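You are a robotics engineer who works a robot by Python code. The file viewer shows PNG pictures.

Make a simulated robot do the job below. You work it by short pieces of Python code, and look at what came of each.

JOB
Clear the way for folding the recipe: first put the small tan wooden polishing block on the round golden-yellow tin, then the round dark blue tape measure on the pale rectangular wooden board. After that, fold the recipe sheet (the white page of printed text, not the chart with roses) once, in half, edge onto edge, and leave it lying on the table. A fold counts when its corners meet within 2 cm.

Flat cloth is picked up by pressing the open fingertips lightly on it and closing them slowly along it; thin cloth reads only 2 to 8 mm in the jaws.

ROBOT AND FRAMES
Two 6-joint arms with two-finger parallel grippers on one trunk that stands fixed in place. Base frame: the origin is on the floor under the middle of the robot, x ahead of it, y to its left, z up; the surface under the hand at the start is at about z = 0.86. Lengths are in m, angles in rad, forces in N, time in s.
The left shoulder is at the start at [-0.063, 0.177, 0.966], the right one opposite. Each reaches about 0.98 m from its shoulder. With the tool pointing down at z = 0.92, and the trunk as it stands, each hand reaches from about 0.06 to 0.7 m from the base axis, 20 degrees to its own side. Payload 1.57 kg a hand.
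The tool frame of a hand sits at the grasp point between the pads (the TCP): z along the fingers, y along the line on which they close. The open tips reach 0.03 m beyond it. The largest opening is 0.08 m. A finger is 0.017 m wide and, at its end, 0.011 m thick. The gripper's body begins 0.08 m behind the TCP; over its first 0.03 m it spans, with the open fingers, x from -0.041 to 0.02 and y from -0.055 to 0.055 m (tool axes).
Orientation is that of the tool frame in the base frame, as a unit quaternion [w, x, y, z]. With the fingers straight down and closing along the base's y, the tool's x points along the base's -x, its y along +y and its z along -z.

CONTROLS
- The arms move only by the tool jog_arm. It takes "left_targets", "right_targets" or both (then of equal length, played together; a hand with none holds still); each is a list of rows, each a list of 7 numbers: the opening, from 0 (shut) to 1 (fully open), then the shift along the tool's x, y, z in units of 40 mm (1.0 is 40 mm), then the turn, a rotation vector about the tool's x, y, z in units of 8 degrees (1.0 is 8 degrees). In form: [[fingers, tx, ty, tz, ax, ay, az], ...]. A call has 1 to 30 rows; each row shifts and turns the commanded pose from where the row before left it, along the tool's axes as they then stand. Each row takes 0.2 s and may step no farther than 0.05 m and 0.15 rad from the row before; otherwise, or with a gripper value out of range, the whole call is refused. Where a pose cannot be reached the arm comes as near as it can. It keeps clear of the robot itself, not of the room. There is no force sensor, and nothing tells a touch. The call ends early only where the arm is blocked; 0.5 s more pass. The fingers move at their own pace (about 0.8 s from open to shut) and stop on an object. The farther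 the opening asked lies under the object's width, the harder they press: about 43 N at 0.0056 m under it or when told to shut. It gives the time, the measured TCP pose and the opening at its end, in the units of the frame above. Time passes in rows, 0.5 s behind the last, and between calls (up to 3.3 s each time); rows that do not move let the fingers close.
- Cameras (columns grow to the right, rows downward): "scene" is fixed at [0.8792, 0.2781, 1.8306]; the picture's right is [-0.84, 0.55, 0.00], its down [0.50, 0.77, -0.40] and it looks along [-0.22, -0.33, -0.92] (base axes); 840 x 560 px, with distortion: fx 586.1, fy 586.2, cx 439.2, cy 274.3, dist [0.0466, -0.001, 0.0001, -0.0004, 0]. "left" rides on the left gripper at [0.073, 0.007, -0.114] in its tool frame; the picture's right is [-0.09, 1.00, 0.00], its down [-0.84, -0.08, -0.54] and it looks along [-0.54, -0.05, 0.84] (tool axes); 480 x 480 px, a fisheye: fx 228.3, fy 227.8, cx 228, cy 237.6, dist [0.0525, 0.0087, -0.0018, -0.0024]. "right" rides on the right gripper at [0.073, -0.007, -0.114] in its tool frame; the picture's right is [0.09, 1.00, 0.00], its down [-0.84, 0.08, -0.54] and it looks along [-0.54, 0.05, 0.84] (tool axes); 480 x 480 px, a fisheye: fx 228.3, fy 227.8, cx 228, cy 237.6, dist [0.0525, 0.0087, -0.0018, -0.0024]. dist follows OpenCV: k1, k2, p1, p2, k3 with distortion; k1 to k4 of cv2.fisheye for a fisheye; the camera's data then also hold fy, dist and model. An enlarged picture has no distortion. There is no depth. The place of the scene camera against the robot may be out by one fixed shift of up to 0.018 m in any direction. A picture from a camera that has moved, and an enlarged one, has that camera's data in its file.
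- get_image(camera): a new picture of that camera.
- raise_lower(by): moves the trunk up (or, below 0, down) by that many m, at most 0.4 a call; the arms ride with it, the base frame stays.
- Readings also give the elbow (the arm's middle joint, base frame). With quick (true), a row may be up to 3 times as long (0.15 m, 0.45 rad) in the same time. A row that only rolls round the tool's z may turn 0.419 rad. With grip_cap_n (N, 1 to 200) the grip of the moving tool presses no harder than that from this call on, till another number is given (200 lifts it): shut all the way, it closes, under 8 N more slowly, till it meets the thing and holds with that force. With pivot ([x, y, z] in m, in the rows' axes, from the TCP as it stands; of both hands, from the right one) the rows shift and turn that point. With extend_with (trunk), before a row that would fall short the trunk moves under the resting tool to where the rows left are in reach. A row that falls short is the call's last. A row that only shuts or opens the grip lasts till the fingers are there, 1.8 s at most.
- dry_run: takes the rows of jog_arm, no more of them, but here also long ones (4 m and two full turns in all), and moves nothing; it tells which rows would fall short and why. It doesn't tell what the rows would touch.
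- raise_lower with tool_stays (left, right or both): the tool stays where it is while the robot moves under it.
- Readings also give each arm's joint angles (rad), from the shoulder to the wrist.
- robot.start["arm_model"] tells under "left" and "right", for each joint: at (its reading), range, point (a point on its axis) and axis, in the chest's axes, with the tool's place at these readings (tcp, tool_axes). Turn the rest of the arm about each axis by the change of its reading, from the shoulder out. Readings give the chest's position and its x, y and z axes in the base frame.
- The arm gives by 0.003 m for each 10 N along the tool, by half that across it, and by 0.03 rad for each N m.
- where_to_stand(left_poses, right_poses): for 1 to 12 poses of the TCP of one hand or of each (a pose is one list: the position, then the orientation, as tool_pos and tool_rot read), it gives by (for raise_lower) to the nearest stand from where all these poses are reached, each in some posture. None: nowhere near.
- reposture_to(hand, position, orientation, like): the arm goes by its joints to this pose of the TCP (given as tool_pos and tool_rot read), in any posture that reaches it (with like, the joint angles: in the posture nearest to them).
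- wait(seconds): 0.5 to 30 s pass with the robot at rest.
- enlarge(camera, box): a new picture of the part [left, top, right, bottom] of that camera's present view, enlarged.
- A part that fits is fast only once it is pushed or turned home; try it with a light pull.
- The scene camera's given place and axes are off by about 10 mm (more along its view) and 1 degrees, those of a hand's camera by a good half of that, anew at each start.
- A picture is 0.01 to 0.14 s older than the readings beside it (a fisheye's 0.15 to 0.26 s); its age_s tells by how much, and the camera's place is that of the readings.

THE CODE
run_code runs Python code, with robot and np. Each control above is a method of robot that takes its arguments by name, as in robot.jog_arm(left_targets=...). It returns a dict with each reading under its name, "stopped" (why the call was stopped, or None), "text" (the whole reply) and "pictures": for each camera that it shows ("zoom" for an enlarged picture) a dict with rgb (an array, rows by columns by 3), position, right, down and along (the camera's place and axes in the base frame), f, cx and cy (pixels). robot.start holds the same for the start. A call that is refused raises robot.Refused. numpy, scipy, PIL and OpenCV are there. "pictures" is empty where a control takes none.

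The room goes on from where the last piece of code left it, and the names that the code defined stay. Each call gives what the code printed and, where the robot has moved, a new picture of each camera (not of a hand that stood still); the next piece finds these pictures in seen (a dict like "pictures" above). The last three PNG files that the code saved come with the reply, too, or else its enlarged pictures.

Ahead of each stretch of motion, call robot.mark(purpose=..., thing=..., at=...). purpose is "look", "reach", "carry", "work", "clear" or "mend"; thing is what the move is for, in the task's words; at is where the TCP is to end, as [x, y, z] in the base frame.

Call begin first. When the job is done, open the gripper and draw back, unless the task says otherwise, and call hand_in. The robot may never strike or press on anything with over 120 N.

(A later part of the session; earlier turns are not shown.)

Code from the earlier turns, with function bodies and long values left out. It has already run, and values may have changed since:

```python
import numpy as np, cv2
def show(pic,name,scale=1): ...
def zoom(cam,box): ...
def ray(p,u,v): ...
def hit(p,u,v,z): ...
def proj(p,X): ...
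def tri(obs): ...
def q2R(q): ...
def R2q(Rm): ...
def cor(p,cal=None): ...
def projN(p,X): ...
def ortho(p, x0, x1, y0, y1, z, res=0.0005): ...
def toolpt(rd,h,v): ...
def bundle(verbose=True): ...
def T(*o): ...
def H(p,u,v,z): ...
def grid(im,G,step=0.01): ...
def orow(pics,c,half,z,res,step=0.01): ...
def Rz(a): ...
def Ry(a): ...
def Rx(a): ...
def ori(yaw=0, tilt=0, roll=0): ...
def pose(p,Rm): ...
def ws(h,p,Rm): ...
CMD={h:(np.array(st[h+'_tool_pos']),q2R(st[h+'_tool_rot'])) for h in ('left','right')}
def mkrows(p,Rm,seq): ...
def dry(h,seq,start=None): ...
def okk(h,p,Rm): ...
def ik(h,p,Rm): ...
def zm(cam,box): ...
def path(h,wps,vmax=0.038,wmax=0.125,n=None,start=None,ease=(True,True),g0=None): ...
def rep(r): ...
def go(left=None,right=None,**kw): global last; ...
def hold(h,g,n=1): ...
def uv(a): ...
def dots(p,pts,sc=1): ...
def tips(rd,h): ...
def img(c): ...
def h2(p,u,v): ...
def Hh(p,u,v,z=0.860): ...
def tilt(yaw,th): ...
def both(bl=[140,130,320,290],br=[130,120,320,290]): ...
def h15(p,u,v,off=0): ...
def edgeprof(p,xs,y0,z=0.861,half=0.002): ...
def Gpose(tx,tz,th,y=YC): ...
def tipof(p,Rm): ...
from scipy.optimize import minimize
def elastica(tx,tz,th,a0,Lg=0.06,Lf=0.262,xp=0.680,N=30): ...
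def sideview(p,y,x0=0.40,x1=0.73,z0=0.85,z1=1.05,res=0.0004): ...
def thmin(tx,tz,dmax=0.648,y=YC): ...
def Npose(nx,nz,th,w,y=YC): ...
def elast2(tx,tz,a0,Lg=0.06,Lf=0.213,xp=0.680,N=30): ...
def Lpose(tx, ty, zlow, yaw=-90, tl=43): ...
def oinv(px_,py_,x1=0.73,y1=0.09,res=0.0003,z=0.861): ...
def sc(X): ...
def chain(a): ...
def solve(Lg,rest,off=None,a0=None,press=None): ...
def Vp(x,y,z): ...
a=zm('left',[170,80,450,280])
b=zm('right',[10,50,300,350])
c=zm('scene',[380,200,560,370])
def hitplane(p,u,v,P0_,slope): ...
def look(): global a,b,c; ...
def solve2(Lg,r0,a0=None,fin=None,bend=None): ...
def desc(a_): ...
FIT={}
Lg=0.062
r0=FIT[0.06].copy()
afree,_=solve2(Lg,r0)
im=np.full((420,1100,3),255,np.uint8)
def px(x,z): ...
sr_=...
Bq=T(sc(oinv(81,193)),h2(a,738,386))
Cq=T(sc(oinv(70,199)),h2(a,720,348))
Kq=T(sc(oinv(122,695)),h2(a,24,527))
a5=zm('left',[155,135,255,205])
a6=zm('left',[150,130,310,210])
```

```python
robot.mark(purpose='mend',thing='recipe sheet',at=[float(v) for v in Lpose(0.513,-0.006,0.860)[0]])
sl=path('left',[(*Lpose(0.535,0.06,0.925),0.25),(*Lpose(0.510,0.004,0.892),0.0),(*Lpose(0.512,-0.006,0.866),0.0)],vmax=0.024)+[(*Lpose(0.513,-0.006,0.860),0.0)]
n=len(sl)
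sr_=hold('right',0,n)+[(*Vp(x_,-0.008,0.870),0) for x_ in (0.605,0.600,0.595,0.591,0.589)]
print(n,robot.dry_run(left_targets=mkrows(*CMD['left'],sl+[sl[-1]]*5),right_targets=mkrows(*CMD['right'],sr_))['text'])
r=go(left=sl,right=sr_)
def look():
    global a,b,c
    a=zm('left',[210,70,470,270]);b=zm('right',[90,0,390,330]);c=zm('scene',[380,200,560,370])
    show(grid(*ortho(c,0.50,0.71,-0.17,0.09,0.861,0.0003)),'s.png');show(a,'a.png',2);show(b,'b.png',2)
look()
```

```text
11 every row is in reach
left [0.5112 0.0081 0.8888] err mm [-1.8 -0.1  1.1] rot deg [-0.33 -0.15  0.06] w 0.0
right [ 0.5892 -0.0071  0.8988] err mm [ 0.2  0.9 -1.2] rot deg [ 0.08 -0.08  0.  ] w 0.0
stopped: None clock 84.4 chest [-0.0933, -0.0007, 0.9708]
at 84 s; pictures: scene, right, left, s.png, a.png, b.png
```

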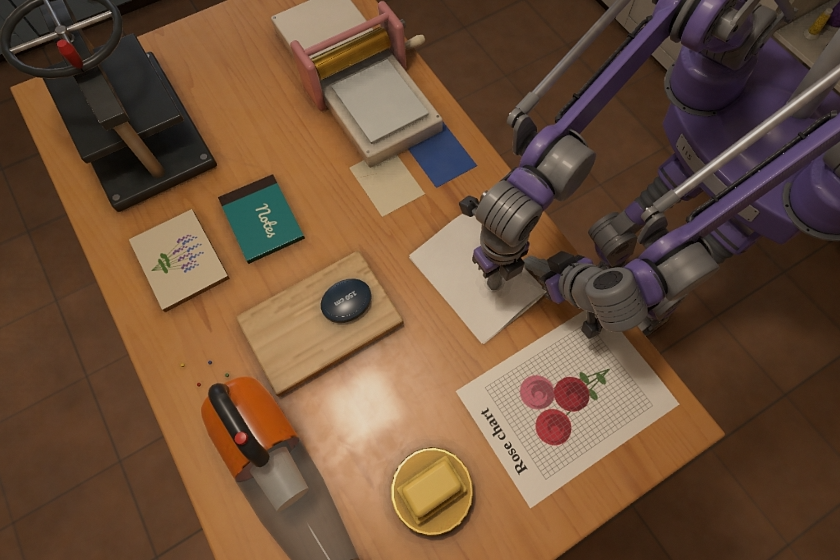

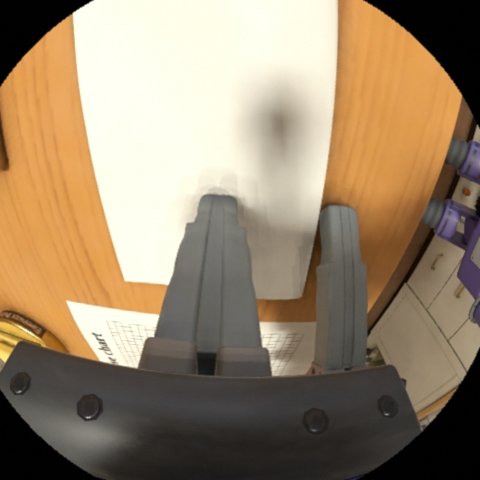

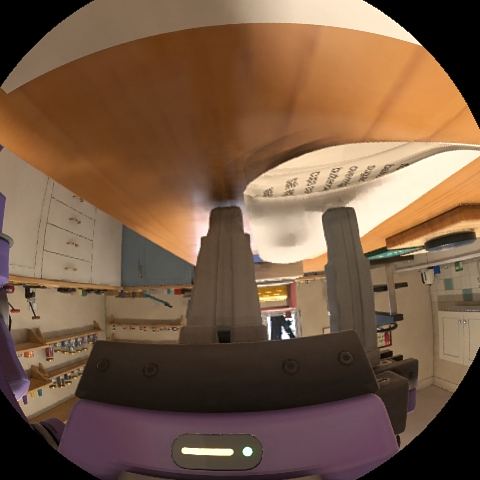

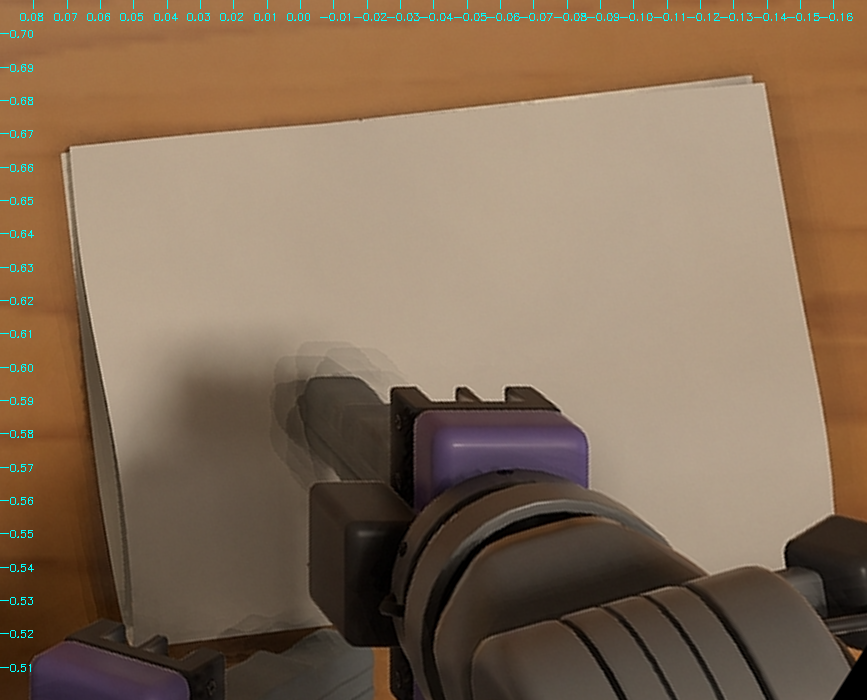

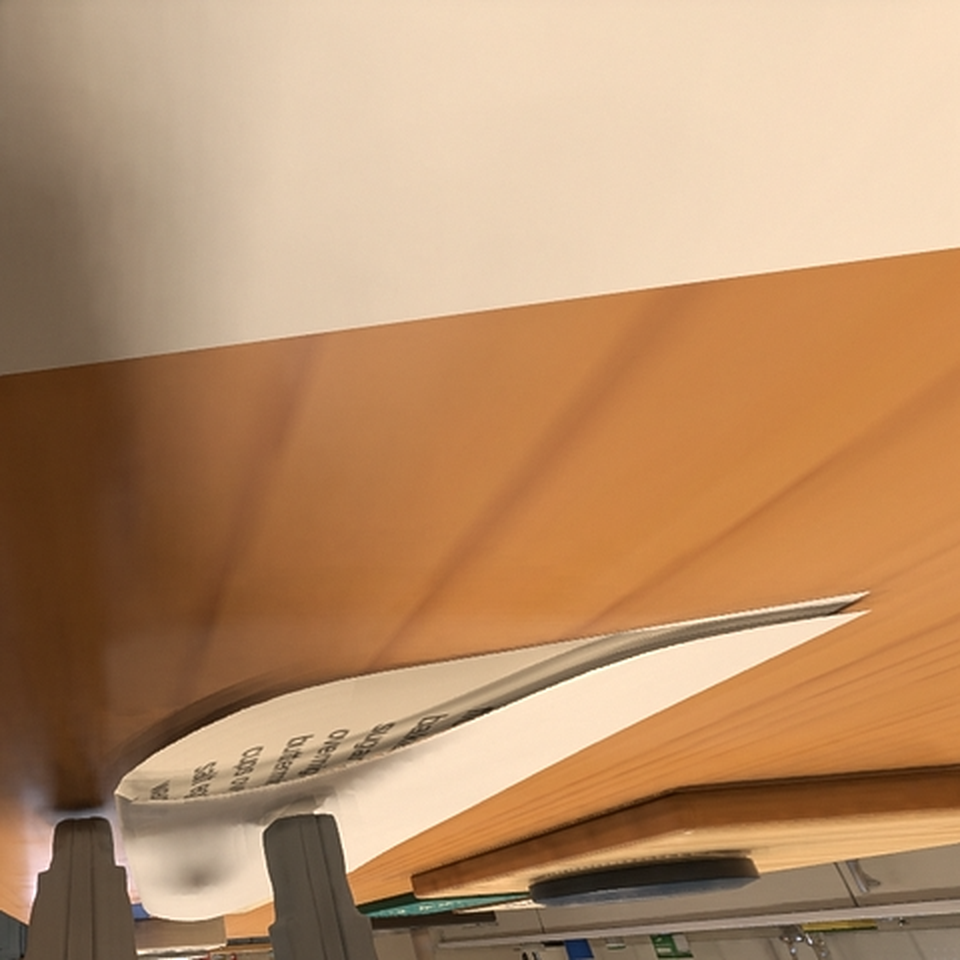

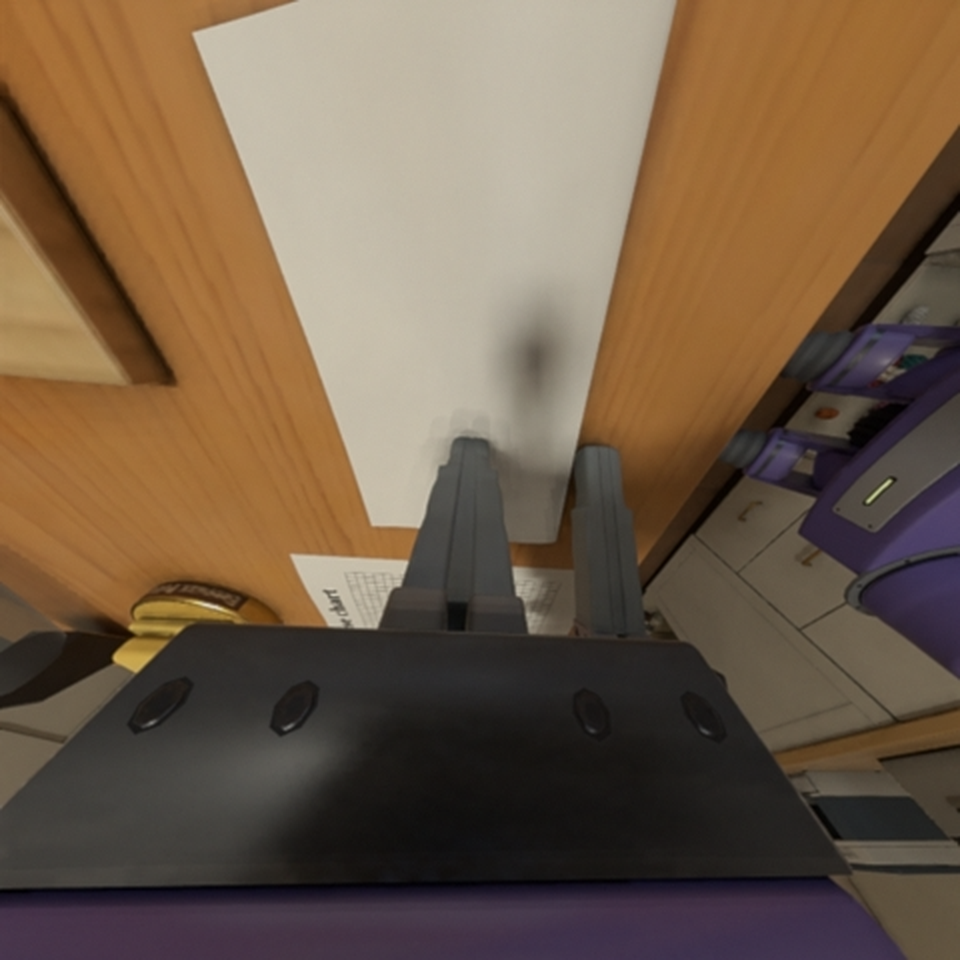

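```python
def gen(N,Lg,law='lin',rest=0,lump='area',a0=None,off=None,th=0.002):
    s=0.297/N;m=np.ones(N+1)
    if lump=='area': m[0]=m[-1]=0.5
    r0=np.zeros(N-1);r0[N//2-1]=-np.radians(rest)
    f={'lin':lambda t:0.5*t*t,'sin':lambda t:1-np.cos(t),'half':lambda t:4*(1-np.cos(t/2))}[law]
    def ch(a): return np.r_[0,np.cumsum(s*np.cos(a))],np.r_[0,np.cumsum(s*np.sin(a))]
    def E(a): return (Lg**3/s*f(np.diff(a)-r0).sum()+s*(m*ch(a)[1]).sum())*1e3
    lo=np.zeros(N);lo[N//2:-1]=th
    cons=[{'type':'ineq','fun':lambda a:(ch(a)[1][1:]-lo)*100}]
    if off is not None: cons.append({'type':'eq','fun':lambda a:(ch(a)[0][-1]-off)*100})
    if a0 is None: a0=np.radians([180]*(N//2-1)+[150,25]+[-12]*(N//2-1))
    so=minimize(E,a0,constraints=cons,method='SLSQP',options={'maxiter':500,'ftol':1e-11});x,z=ch(so.x)
    return so.x,so.fun,'off %5.1f h %4.1f zc %4.1f ze %4.1f %s'%(x[-1]*1e3,z.max()*1e3,z[N//2]*1e3,z[-1]*1e3,(-np.degrees(np.diff(so.x))).round().astype(int))
for N in (6,8,10):
  for law in ('lin','half','sin'):
    for Lg in (0.03,0.035,0.04,0.045,0.05,0.055,0.06):
        print(N,law,Lg,gen(N,Lg,law)[2])
```

```text
6 lin 0.03 off  -0.1 h  2.0 zc -0.0 ze -0.0 [  0   0 178   2   2]
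6 lin 0.035 off  -0.2 h  4.0 zc  0.0 ze  0.0 [  0   0 175   7   0]
6 lin 0.04 off  -2.6 h 12.0 zc -0.0 ze -0.0 [  0   0 166  26  -9]
6 lin 0.045 off  -5.2 h 16.7 zc -0.0 ze -0.0 [  0   0 160  37 -15]
6 lin 0.05 off -14.3 h 29.6 zc  0.0 ze  0.0 [  0   0 143  54   0]
6 lin 0.055 off -26.4 h 38.2 zc -0.0 ze -0.0 [  0   0 129  67  13]
6 lin 0.06 off -296.9 h  2.0 zc -0.0 ze -0.0 [ 0  0  2 -2 -2]
6 half 0.03 off  -0.1 h  2.0 zc -0.0 ze -0.0 [  0   0 178   2   2]
6 half 0.035 off  -0.1 h  2.0 zc -0.0 ze -0.0 [  0   0 178   2   2]
6 half 0.04 off  -0.1 h  2.7 zc -0.0 ze -0.0 [  0   0 177   4   2]
6 half 0.045 off  -1.2 h  8.4 zc -0.0 ze -0.0 [  0   0 170  17  -5]
6 half 0.05 off  -2.5 h 12.0 zc -0.0 ze -0.0 [  0   0 166  26  -9]
6 half 0.055 off  -7.0 h 21.2 zc  0.0 ze -0.0 [  0   0 155  38  -2]
6 half 0.06 off -14.8 h 31.3 zc  2.2 ze  0.0 [  0   3 141  50   9]
6 sin 0.03 off  -0.1 h  2.0 zc -0.0 ze -0.0 [  0   0 178   2   2]
6 sin 0.035 off  -0.1 h  2.0 zc -0.0 ze -0.0 [  0   0 178   2   2]
6 sin 0.04 off  -0.1 h  2.0 zc  0.0 ze  0.0 [  0   0 178   2   2]
6 sin 0.045 off  -0.1 h  2.0 zc -0.0 ze -0.0 [  0   0 178   2   2]
6 sin 0.05 off  -0.1 h  2.0 zc -0.0 ze -0.0 [  0   0 178   2   2]
6 sin 0.055 off  -0.1 h  2.0 zc -0.0 ze -0.0 [  0   0 178   2   2]
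6 sin 0.06 off  -0.1 h  2.0 zc -0.0 ze -0.0 [  0   0 178   2   2]
8 lin 0.03 off  -1.8 h  9.0 zc -0.0 ze -0.0 [  0   0   0 166  25 -11   3]
8 lin 0.035 off  -5.2 h 15.5 zc -0.0 ze -0.0 [  0   0   0 155  42 -13  -1]
8 lin 0.04 off -12.5 h 24.3 zc -0.0 ze -0.0 [  0   0   0 139  58   0 -14]
8 lin 0.045 off -34.8 h 35.8 zc -0.0 ze -0.0 [  0   0   0 105  81  21  -4]
8 lin 0.05 off -60.2 h 41.6 zc -0.0 ze  0.0 [ 0  0  0 75 96 39  9]
8 lin 0.055 off -11.2 h 49.6 zc 25.9 ze  0.0 [ 0  0 44 96 54 18  2]
8 lin 0.06 off -296.9 h  2.0 zc -0.0 ze -0.0 [ 0  0  0  3 -3  0 -3]
8 half 0.03 off  -0.1 h  2.0 zc  0.0 ze  0.0 [  0   0   0 177   3   0   3]
8 half 0.035 off  -1.2 h  7.3 zc -0.0 ze -0.0 [  0   0   0 169  20  -8   3]
8 half 0.04 off  -3.3 h 12.9 zc -0.0 ze -0.0 [  0   0   0 160  33  -7  -2]
8 half 0.045 off  -8.0 h 20.1 zc  0.4 ze -0.0 [  0   0   1 147  46   1 -12]
8 half 0.05 off -14.4 h 34.7 zc  9.6 ze  0.0 [  0   0  15 123  54  12  -5]
8 half 0.055 off -14.0 h 44.2 zc 19.6 ze  0.0 [  0   0  32 107  54  17   1]
8 half 0.06 off -11.6 h 49.5 zc 25.8 ze  0.0 [ 0  0 44 96 52 19  4]
8 sin 0.03 off  -0.1 h  2.0 zc  0.0 ze  0.0 [  0   0   0 177   3   0   3]
8 sin 0.035 off  -0.1 h  2.0 zc -0.0 ze -0.0 [  0   0   0 177   3   0   3]
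8 sin 0.04 off  -0.1 h  2.0 zc -0.0 ze -0.0 [  0   0   0 177   3   0   3]
8 sin 0.045 off  -0.1 h  2.0 zc -0.0 ze -0.0 [  0   0   0 177   3   0   3]
8 sin 0.05 off  -0.1 h  2.0 zc  0.0 ze  0.0 [  0   0   0 177   3   0   3]
8 sin 0.055 off  -0.1 h  2.0 zc -0.0 ze -0.0 [  0   0   0 177   3   0   3]
8 sin 0.06 off  -0.1 h  2.0 zc  0.0 ze  0.0 [  0   0   0 177   3   0   3]
10 lin 0.03 off  -6.7 h 16.2 zc -0.0 ze -0.0 [  0   0   0   0 147  50  -7 -11   4]
10 lin 0.035 off -17.6 h 25.2 zc  0.0 ze -0.0 [  0   0   0   0 122  71  11 -14  -6]
10 lin 0.04 off -10.0 h 32.9 zc 13.5 ze -0.0 [  0   0   0  27 112  58  11 -11 -13]
10 lin 0.045 off  -7.5 h 39.9 zc 20.0 ze -0.0 [  0   0   0  42  96  54  16  -4 -10]
10 lin 0.05 off -24.3 h 44.4 zc 16.2 ze -0.0 [ 0  0  0 33 82 62 28  8 -1]
10 lin 0.055 off -25.7 h 48.4 zc 18.6 ze -0.0 [ 0  0  0 39 76 60 30 11  2]
10 lin 0.06 off -296.9 h  2.0 zc  0.4 ze  0.2 [ 0  0  0  1  2 -3  0  0 -3]
10 half 0.03 off  -1.5 h  7.5 zc  0.0 ze -0.0 [  0   0   0   0 165  25 -11   0   4]
10 half 0.035 off  -5.2 h 14.5 zc -0.0 ze -0.0 [  0   0   0   0 151  42  -2 -11   4]
10 half 0.04 off  -8.2 h 26.0 zc  8.4 ze -0.0 [  0   0   0  16 127  51   7 -11  -7]
10 half 0.045 off  -6.0 h 34.9 zc 17.6 ze -0.0 [  0   0   0  36 108  50  12  -7 -12]
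10 half 0.05 off -18.8 h 41.4 zc 16.4 ze -0.0 [ 0  0  0 33 89 59 24  5 -3]
10 half 0.055 off -23.8 h 46.4 zc 17.8 ze -0.0 [ 0  0  0 37 80 59 28 10  1]
10 half 0.06 off -296.9 h  2.0 zc  0.4 ze  0.2 [ 0  0  0  1  2 -3  0  0 -3]
10 sin 0.03 off  -0.1 h  2.0 zc -0.0 ze -0.0 [  0   0   0   0 176   4   0   0   4]
10 sin 0.035 off  -0.1 h  2.0 zc -0.0 ze -0.0 [  0   0   0   0 176   4   0   0   4]
10 sin 0.04 off  -0.1 h  2.0 zc -0.0 ze -0.0 [  0   0   0   0 176   4   0   0   4]
10 sin 0.045 off  -0.1 h  2.0 zc -0.0 ze -0.0 [  0   0   0   0 176   4   0   0   4]
10 sin 0.05 off  -0.1 h  2.0 zc -0.0 ze -0.0 [  0   0   0   0 176   4   0   0   4]
10 sin 0.055 off  -0.1 h  2.0 zc  0.0 ze  0.0 [  0   0   0   0 176   4   0   0   4]
10 sin 0.06 off  -0.1 h  2.0 zc -0.0 ze  0.2 [  0   0   0   0 176   4   0   0   3]
at 84 s; pictures: none, as the robot has not moved
```

```python
for N in (8,10,12,14):
  for law in ('sin','half'):
    for Lg in (0.04,0.045,0.05,0.055,0.06,0.065,0.07,0.075):
        h_=N//2;a0=np.radians([180]*(h_-2)+[165,115]+[0]+[-18]*(h_-1))
        t=gen(N,Lg,law,a0=a0,lump='eq')[2]
        if float(t.split()[1])>0: print(N,law,Lg,t)
```

```text
8 half 0.05 off  64.4 h 32.2 zc 32.2 ze -0.0 [  0  17 128  50   7 -11  -8]
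8 half 0.07 off  43.8 h 58.9 zc 55.9 ze -0.0 [ 0 38 79 59 29 11  2]
10 half 0.065 off  13.9 h 57.6 zc 44.3 ze -0.0 [ 0  0 29 63 61 38 19  8  2]
14 sin 0.065 off   9.9 h 56.1 zc 42.0 ze  0.0 [ 0  0  0 14 34 49 46 33 21 12  6  3  1]
14 half 0.045 off  17.0 h 39.2 zc 31.5 ze -0.0 [  0   0   0   0  29  67  63  35  14   1  -7 -10  -7]
14 half 0.065 off  10.0 h 58.2 zc 43.8 ze -0.0 [ 0  0  0 17 35 46 44 33 22 13  7  3  1]
at 84 s; pictures: none, as the robot has not moved
```

```python
import inspect
print(CMD)
s=img('scene'); show(s,'s.png',1.5)
```

```text
{'left': (array([0.513 , 0.0082, 0.8877]), array([[-0.    ,  1.    ,  0.    ],
       [ 0.7314,  0.    , -0.682 ],
       [-0.682 ,  0.    , -0.7314]])), 'right': (array([ 0.589, -0.008,  0.9  ]), array([[-0., -1.,  0.],
       [-1.,  0.,  0.],
       [ 0.,  0., -1.]]))}
at 84 s; pictures: s.png
```

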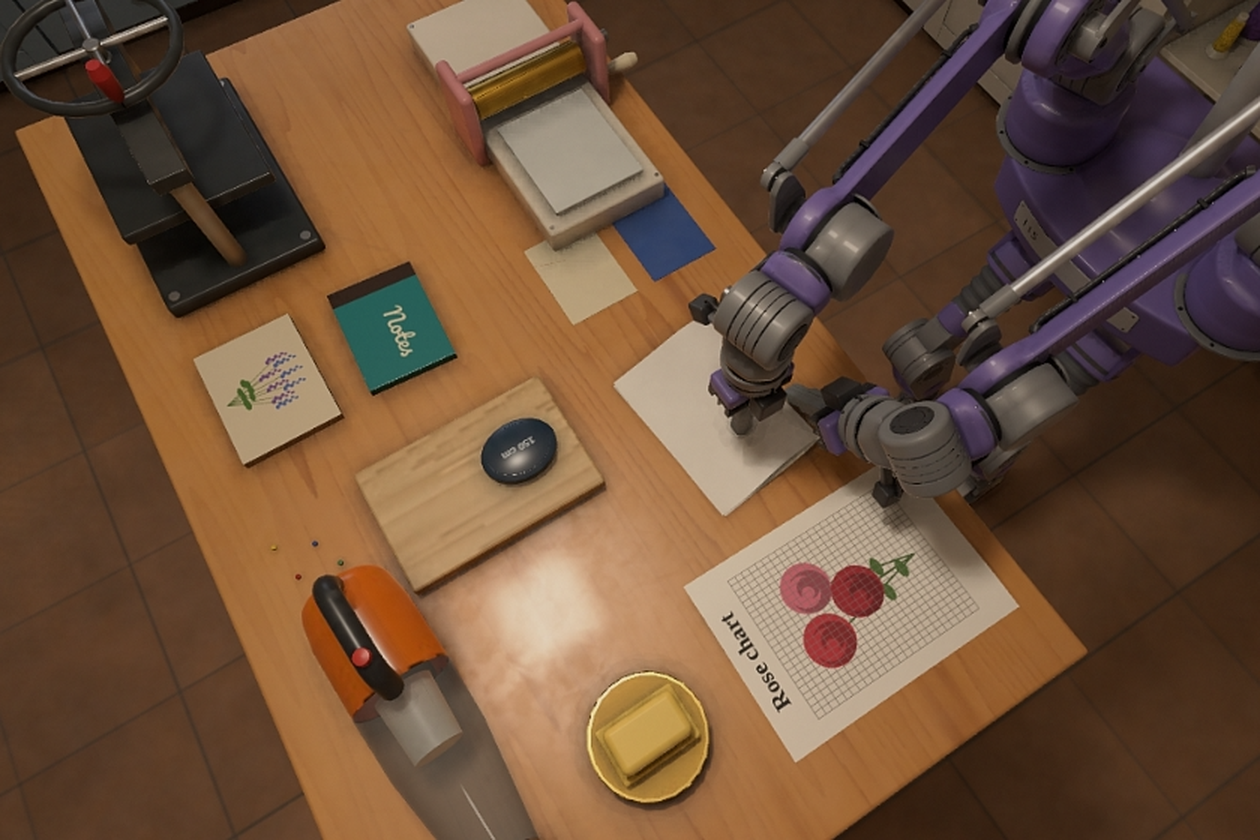

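```python
look()
print(last['text'][:1500])
```

```text
clock: 84.4
left_tool_pos: [0.5112, 0.0081, 0.8888]
left_tool_rot: [0.262, 0.657, 0.657, -0.26]
left_width: 0.0
left_joint angles: [-0.031, 0.499, 0.0, 1.986, 0.759, 1.429, -1.66]
left_elbow: [0.1489, 0.1713, 1.2364]
right_tool_pos: [0.5892, -0.0071, 0.8988]
right_tool_rot: [-0.001, 0.707, -0.707, 0.0]
right_width: 0.0
right_joint angles: [-0.267, 0.717, 0.0, 1.58, -0.042, 1.415, -1.3]
right_elbow: [0.1914, -0.117, 1.1848]
left joints allow a turn about the tool's z of: [1.222, -4.538]
right joints allow a turn about the tool's z of: [4.189, -1.571]
trunk travel left (down, up): [-0.25, 0.078]
chest position: [-0.0933, -0.0007, 0.9708]
chest axes: [[0.9871, 0.0, -0.16], [0.0, 1.0, 0.0], [0.16, 0.0, 0.9871]]
at 84 s; pictures: s.png, a.png, b.png
```

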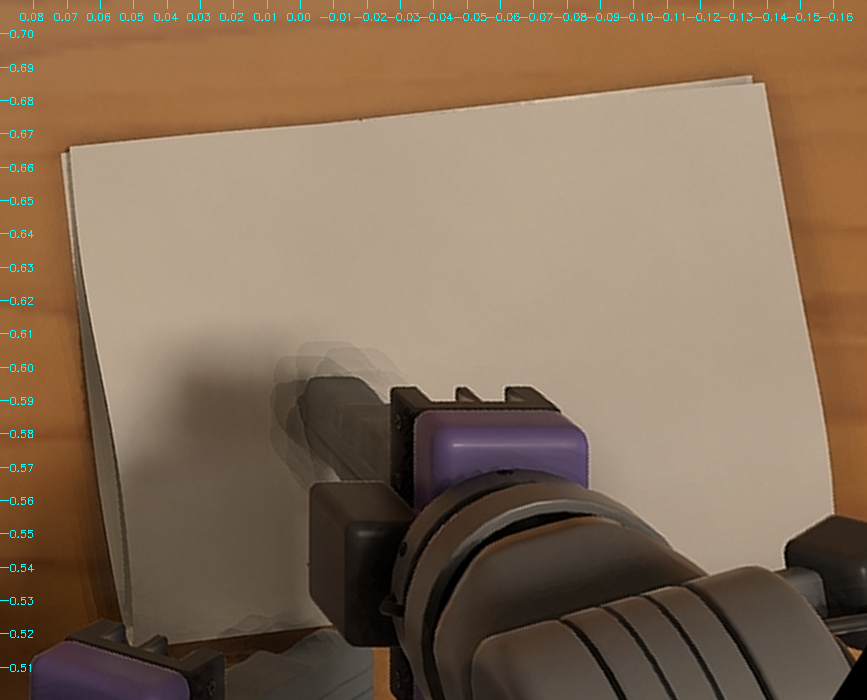

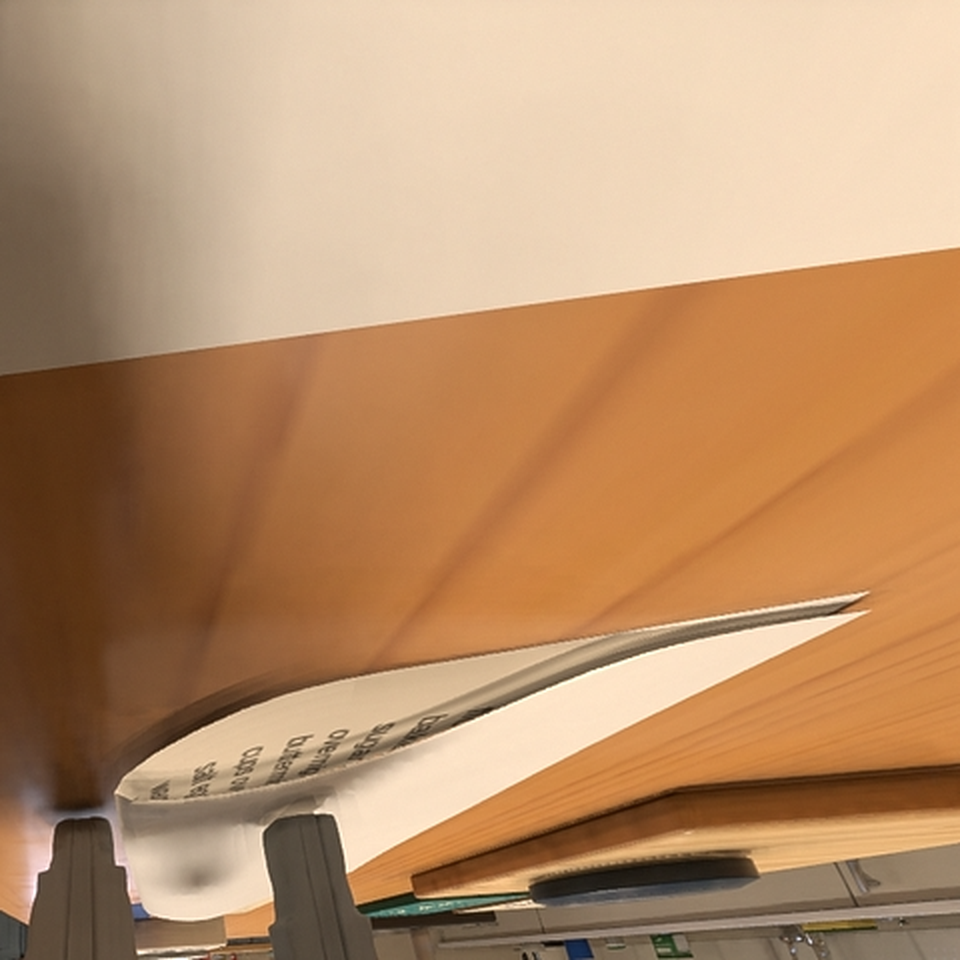

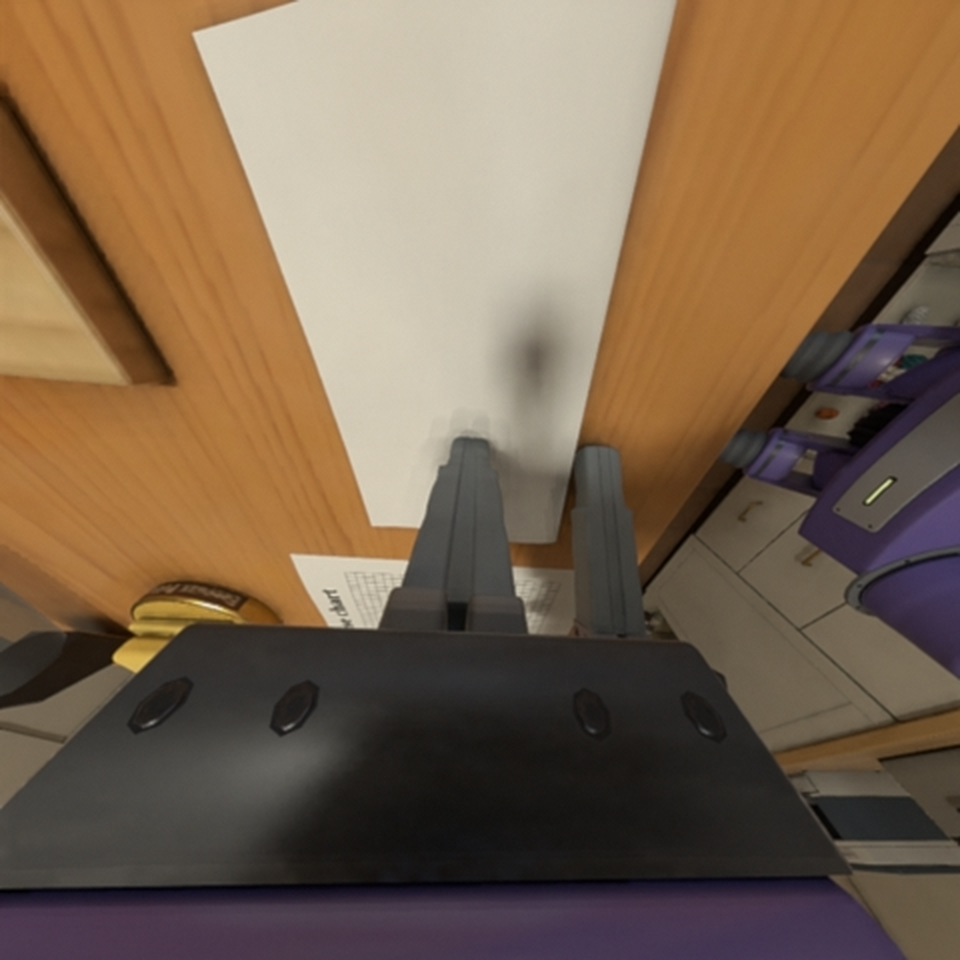

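```python
import os
ims=[]
for k in ['a2','a3','a4','a5','a6','lf_']:
    p=globals()[k];print(k,p['rgb'].shape,np.round(p['position'],3),p.get('cam'))
    im=cv2.resize(np.asarray(p['rgb']).astype(np.uint8),(600,600),interpolation=cv2.INTER_CUBIC)[::-1,::-1].copy();cv2.putText(im,k,(10,30),0,1,(255,0,0),2);ims.append(im)
show(np.vstack([np.hstack(ims[:3]),np.hstack(ims[3:])]),'a.png')
```

```text
a2 (480, 480, 3) [0.668 0.17  0.921] left
a3 (480, 480, 3) [0.668 0.17  0.921] left
a4 (480, 480, 3) [0.558 0.134 0.969] left
a5 (480, 480, 3) [0.6   0.245 0.992] left
a6 (480, 480, 3) [0.6   0.245 0.992] left
lf_ (480, 480, 3) [0.668 0.17  0.921] left
at 84 s; pictures: a.png
```

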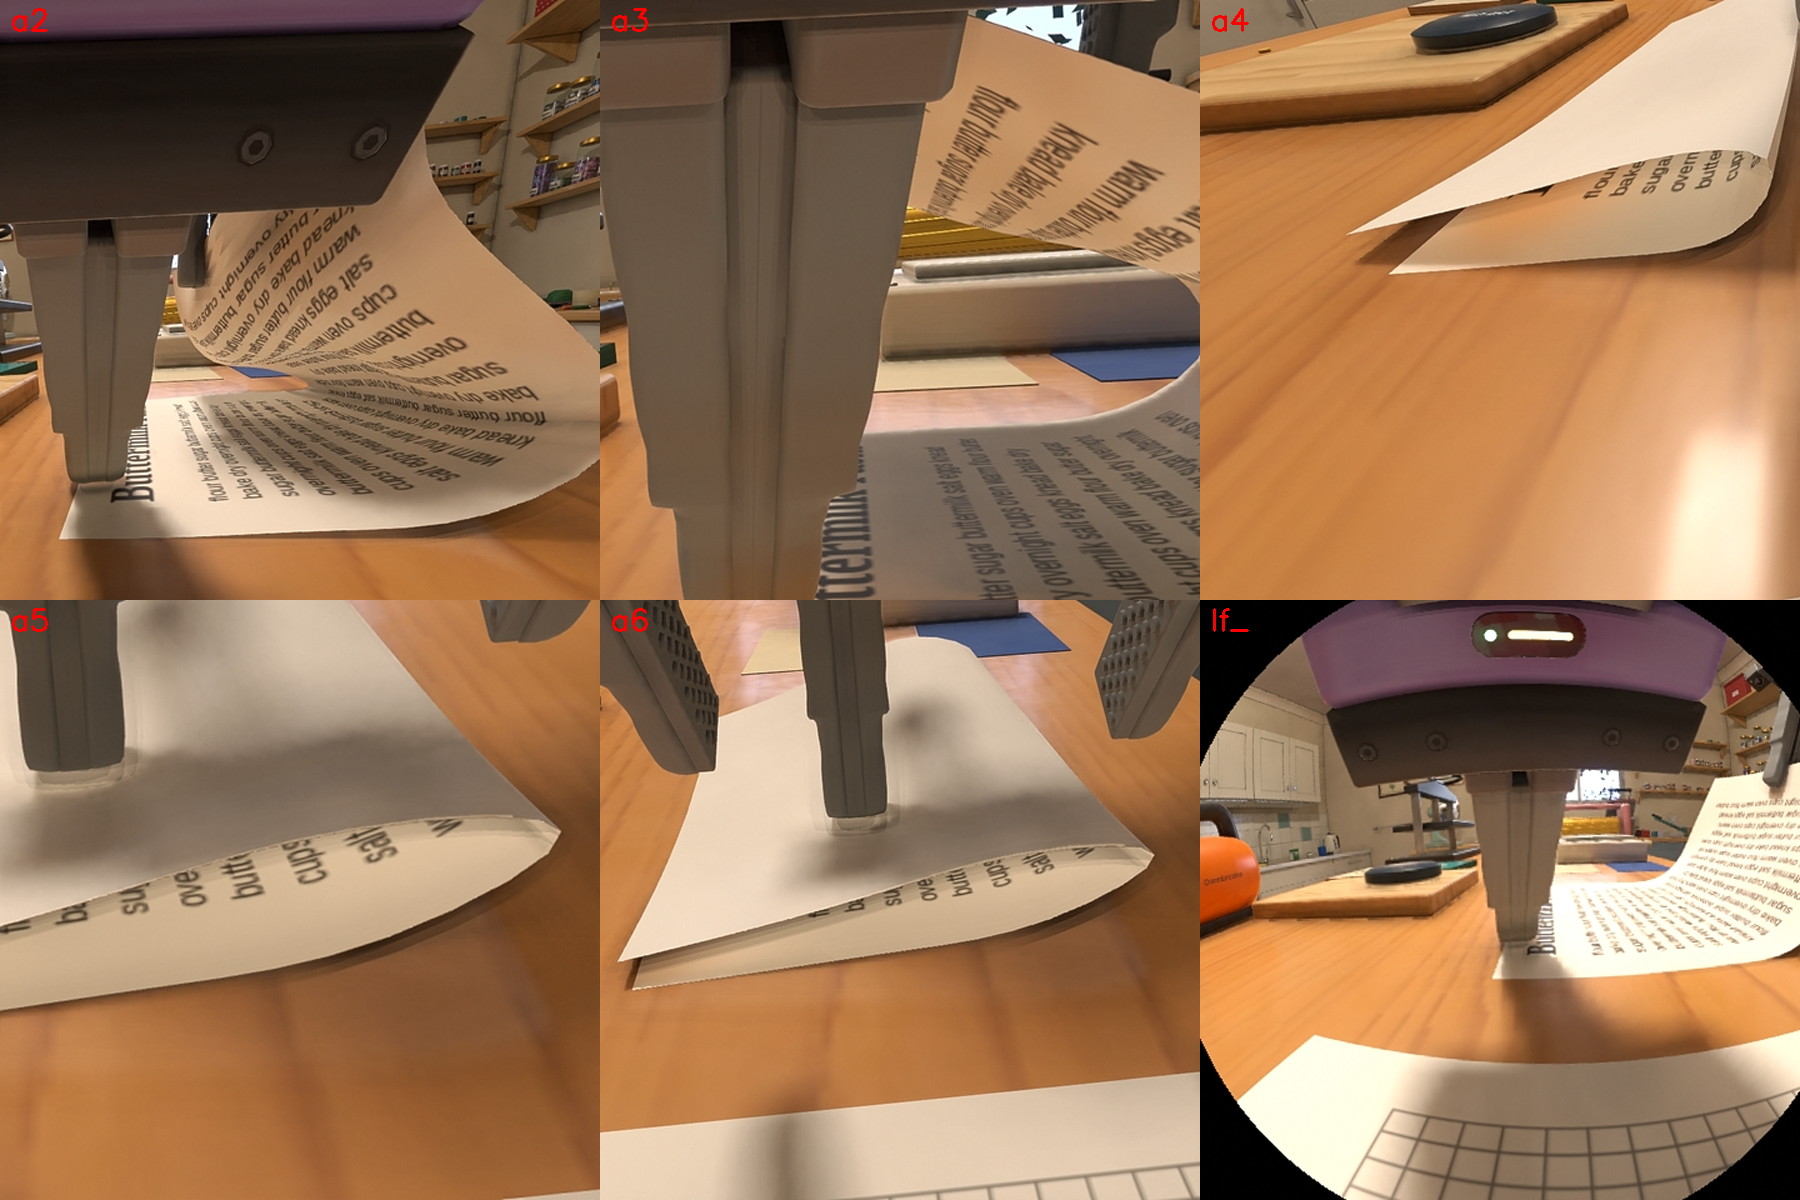

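```python
lf=img('left');show(lf,'c.png',2)
z1=zm('left',[235,205,315,285]);show(np.asarray(z1['rgb'])[::-1,::-1],'a.png',2)
z2=zm('left',[290,190,370,270]);show(np.asarray(z2['rgb'])[::-1,::-1],'b.png',2)
print(z1['position'],z1['f'])
a_held,b_held,c_held=a,b,c
```

```text
[0.5176 0.1389 0.9199] 1292.1
at 84 s; pictures: c.png, a.png, b.png
```

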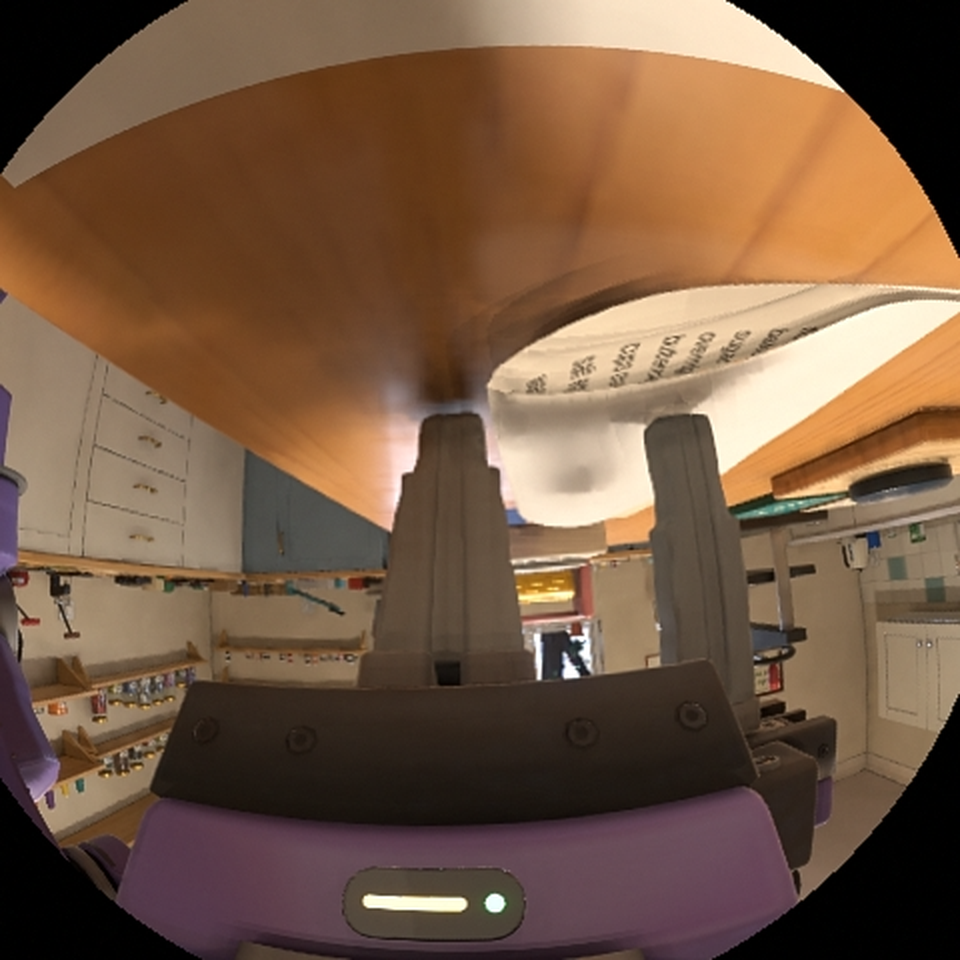

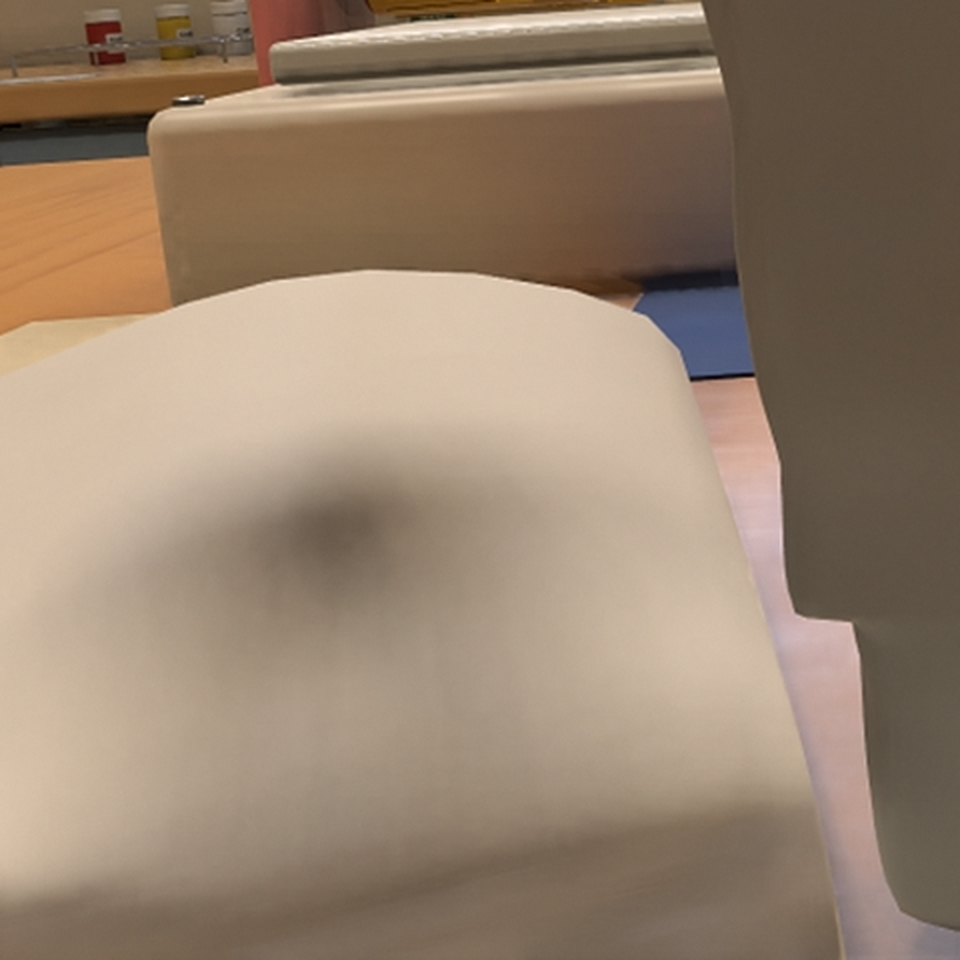

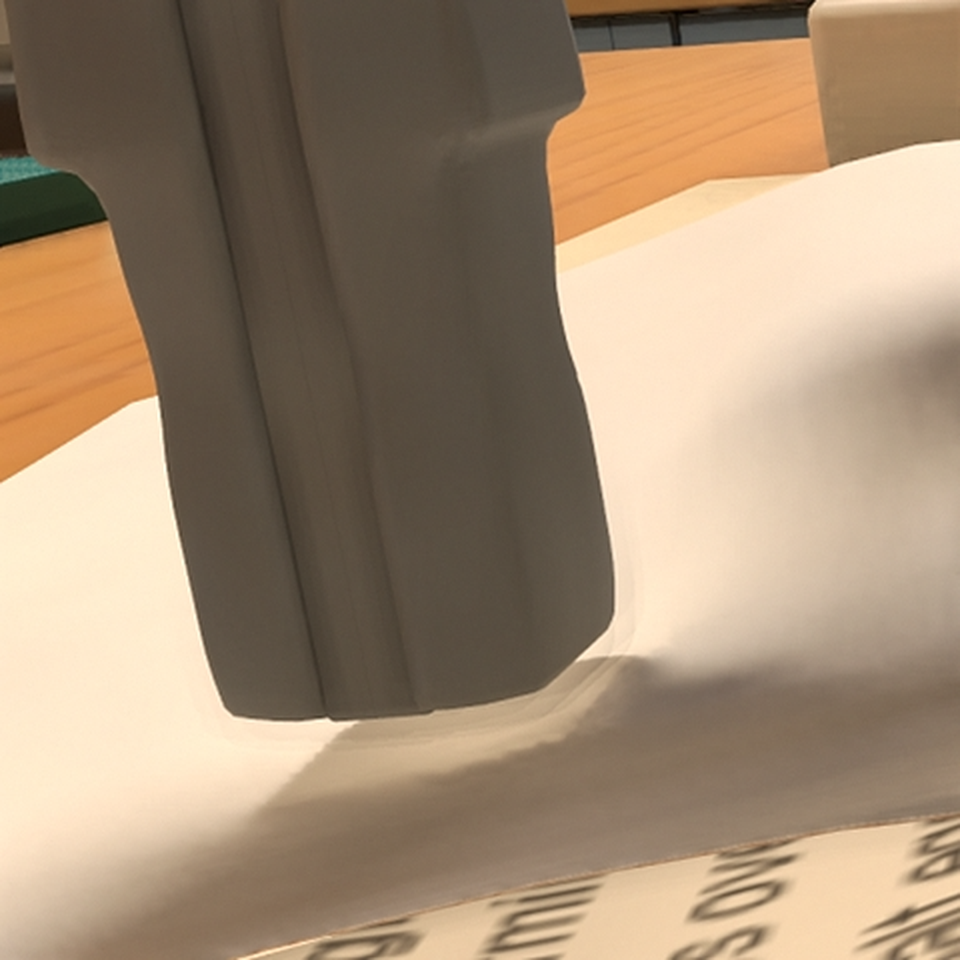

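```python
z1=zm('left',[238,135,318,215]);show(np.asarray(z1['rgb'])[::-1,::-1],'a.png',2)
z2=zm('left',[235,100,385,250]);show(np.asarray(z2['rgb'])[::-1,::-1],'b.png',2)
```

```text
at 84 s; pictures: a.png, b.png
```

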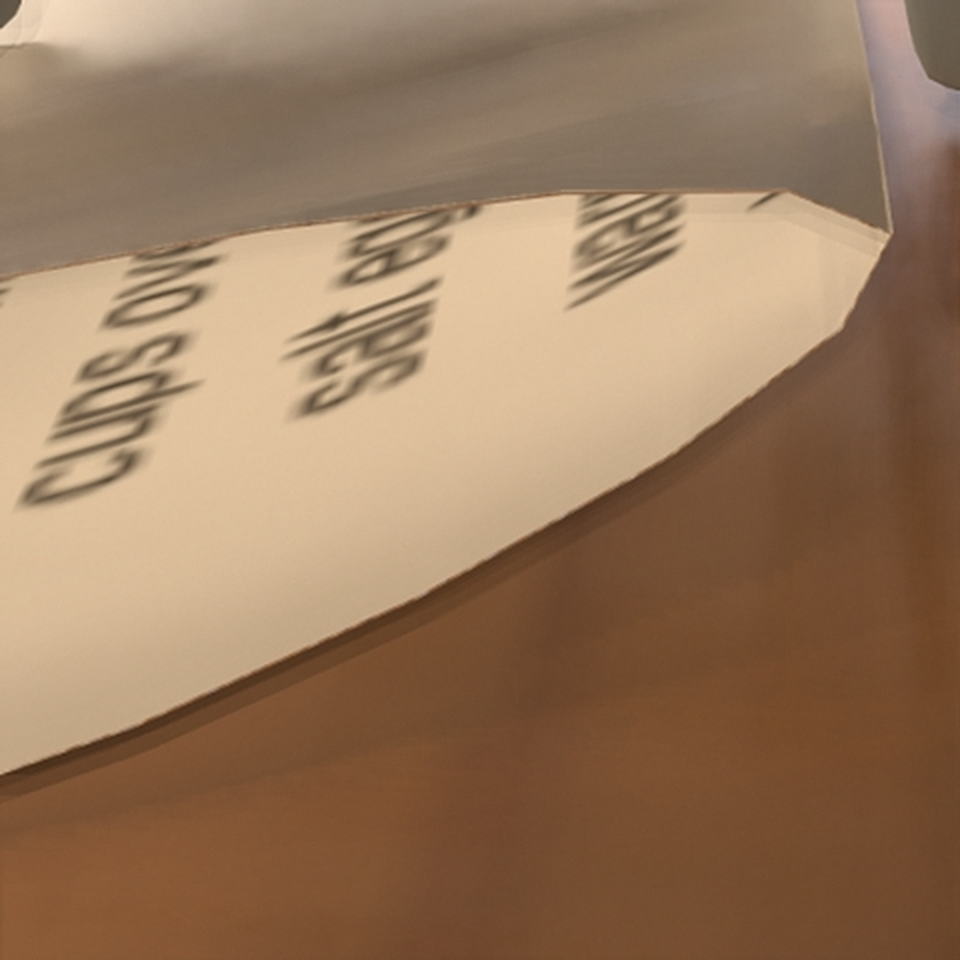

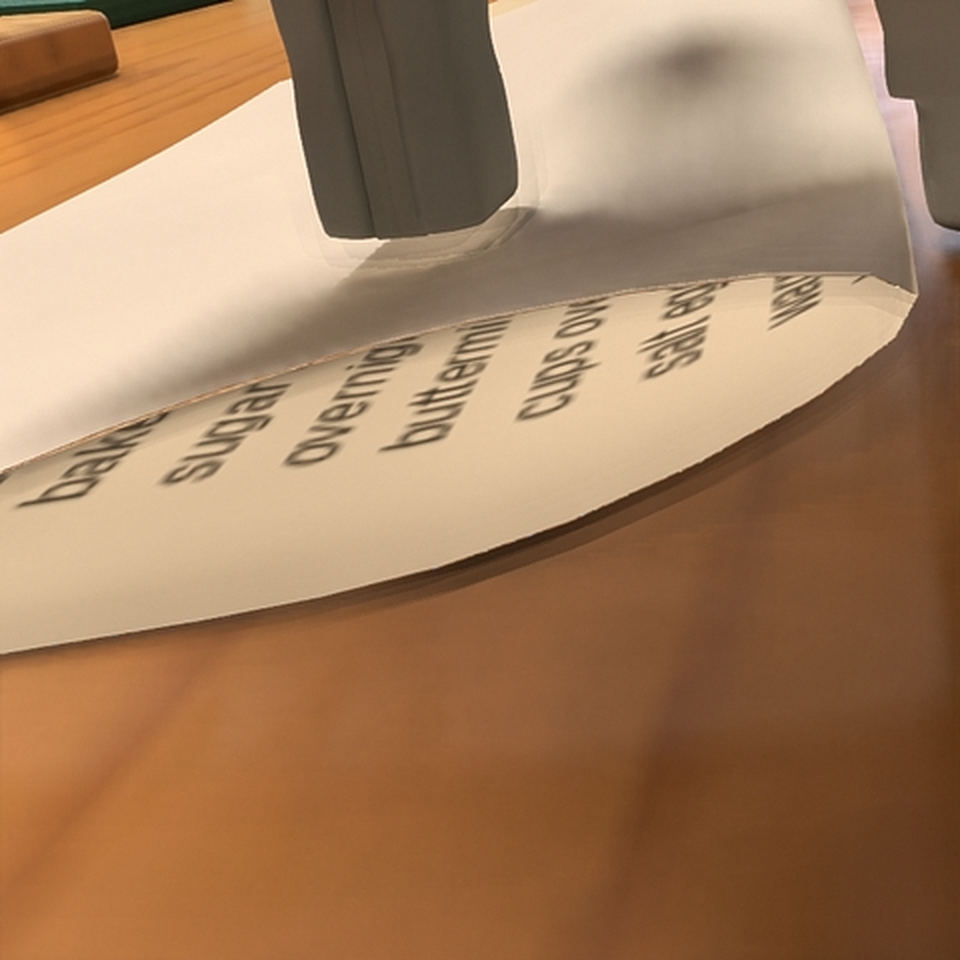

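```python
p,R=Vp(0.592,-0.012,0.915)
robot.mark(purpose='clear',thing='recipe sheet',at=[float(v) for v in p])
sq=path('right',[(p,R,0.0)],n=14)
r=go(right=sq,left=hold('left',0.0,len(sq)))
look()
```

```text
left [0.5112 0.0081 0.8888] err mm [-1.8 -0.1  1.1] rot deg [-0.33 -0.15  0.06] w 0.0
right [ 0.5913 -0.0106  0.9451] err mm [-0.7  1.4  0.1] rot deg [ 0.08 -0.08  0.  ] w 0.0
stopped: None clock 87.5 chest [-0.0933, -0.0007, 0.9708]
at 88 s; pictures: scene, right, s.png, a.png, b.png
```

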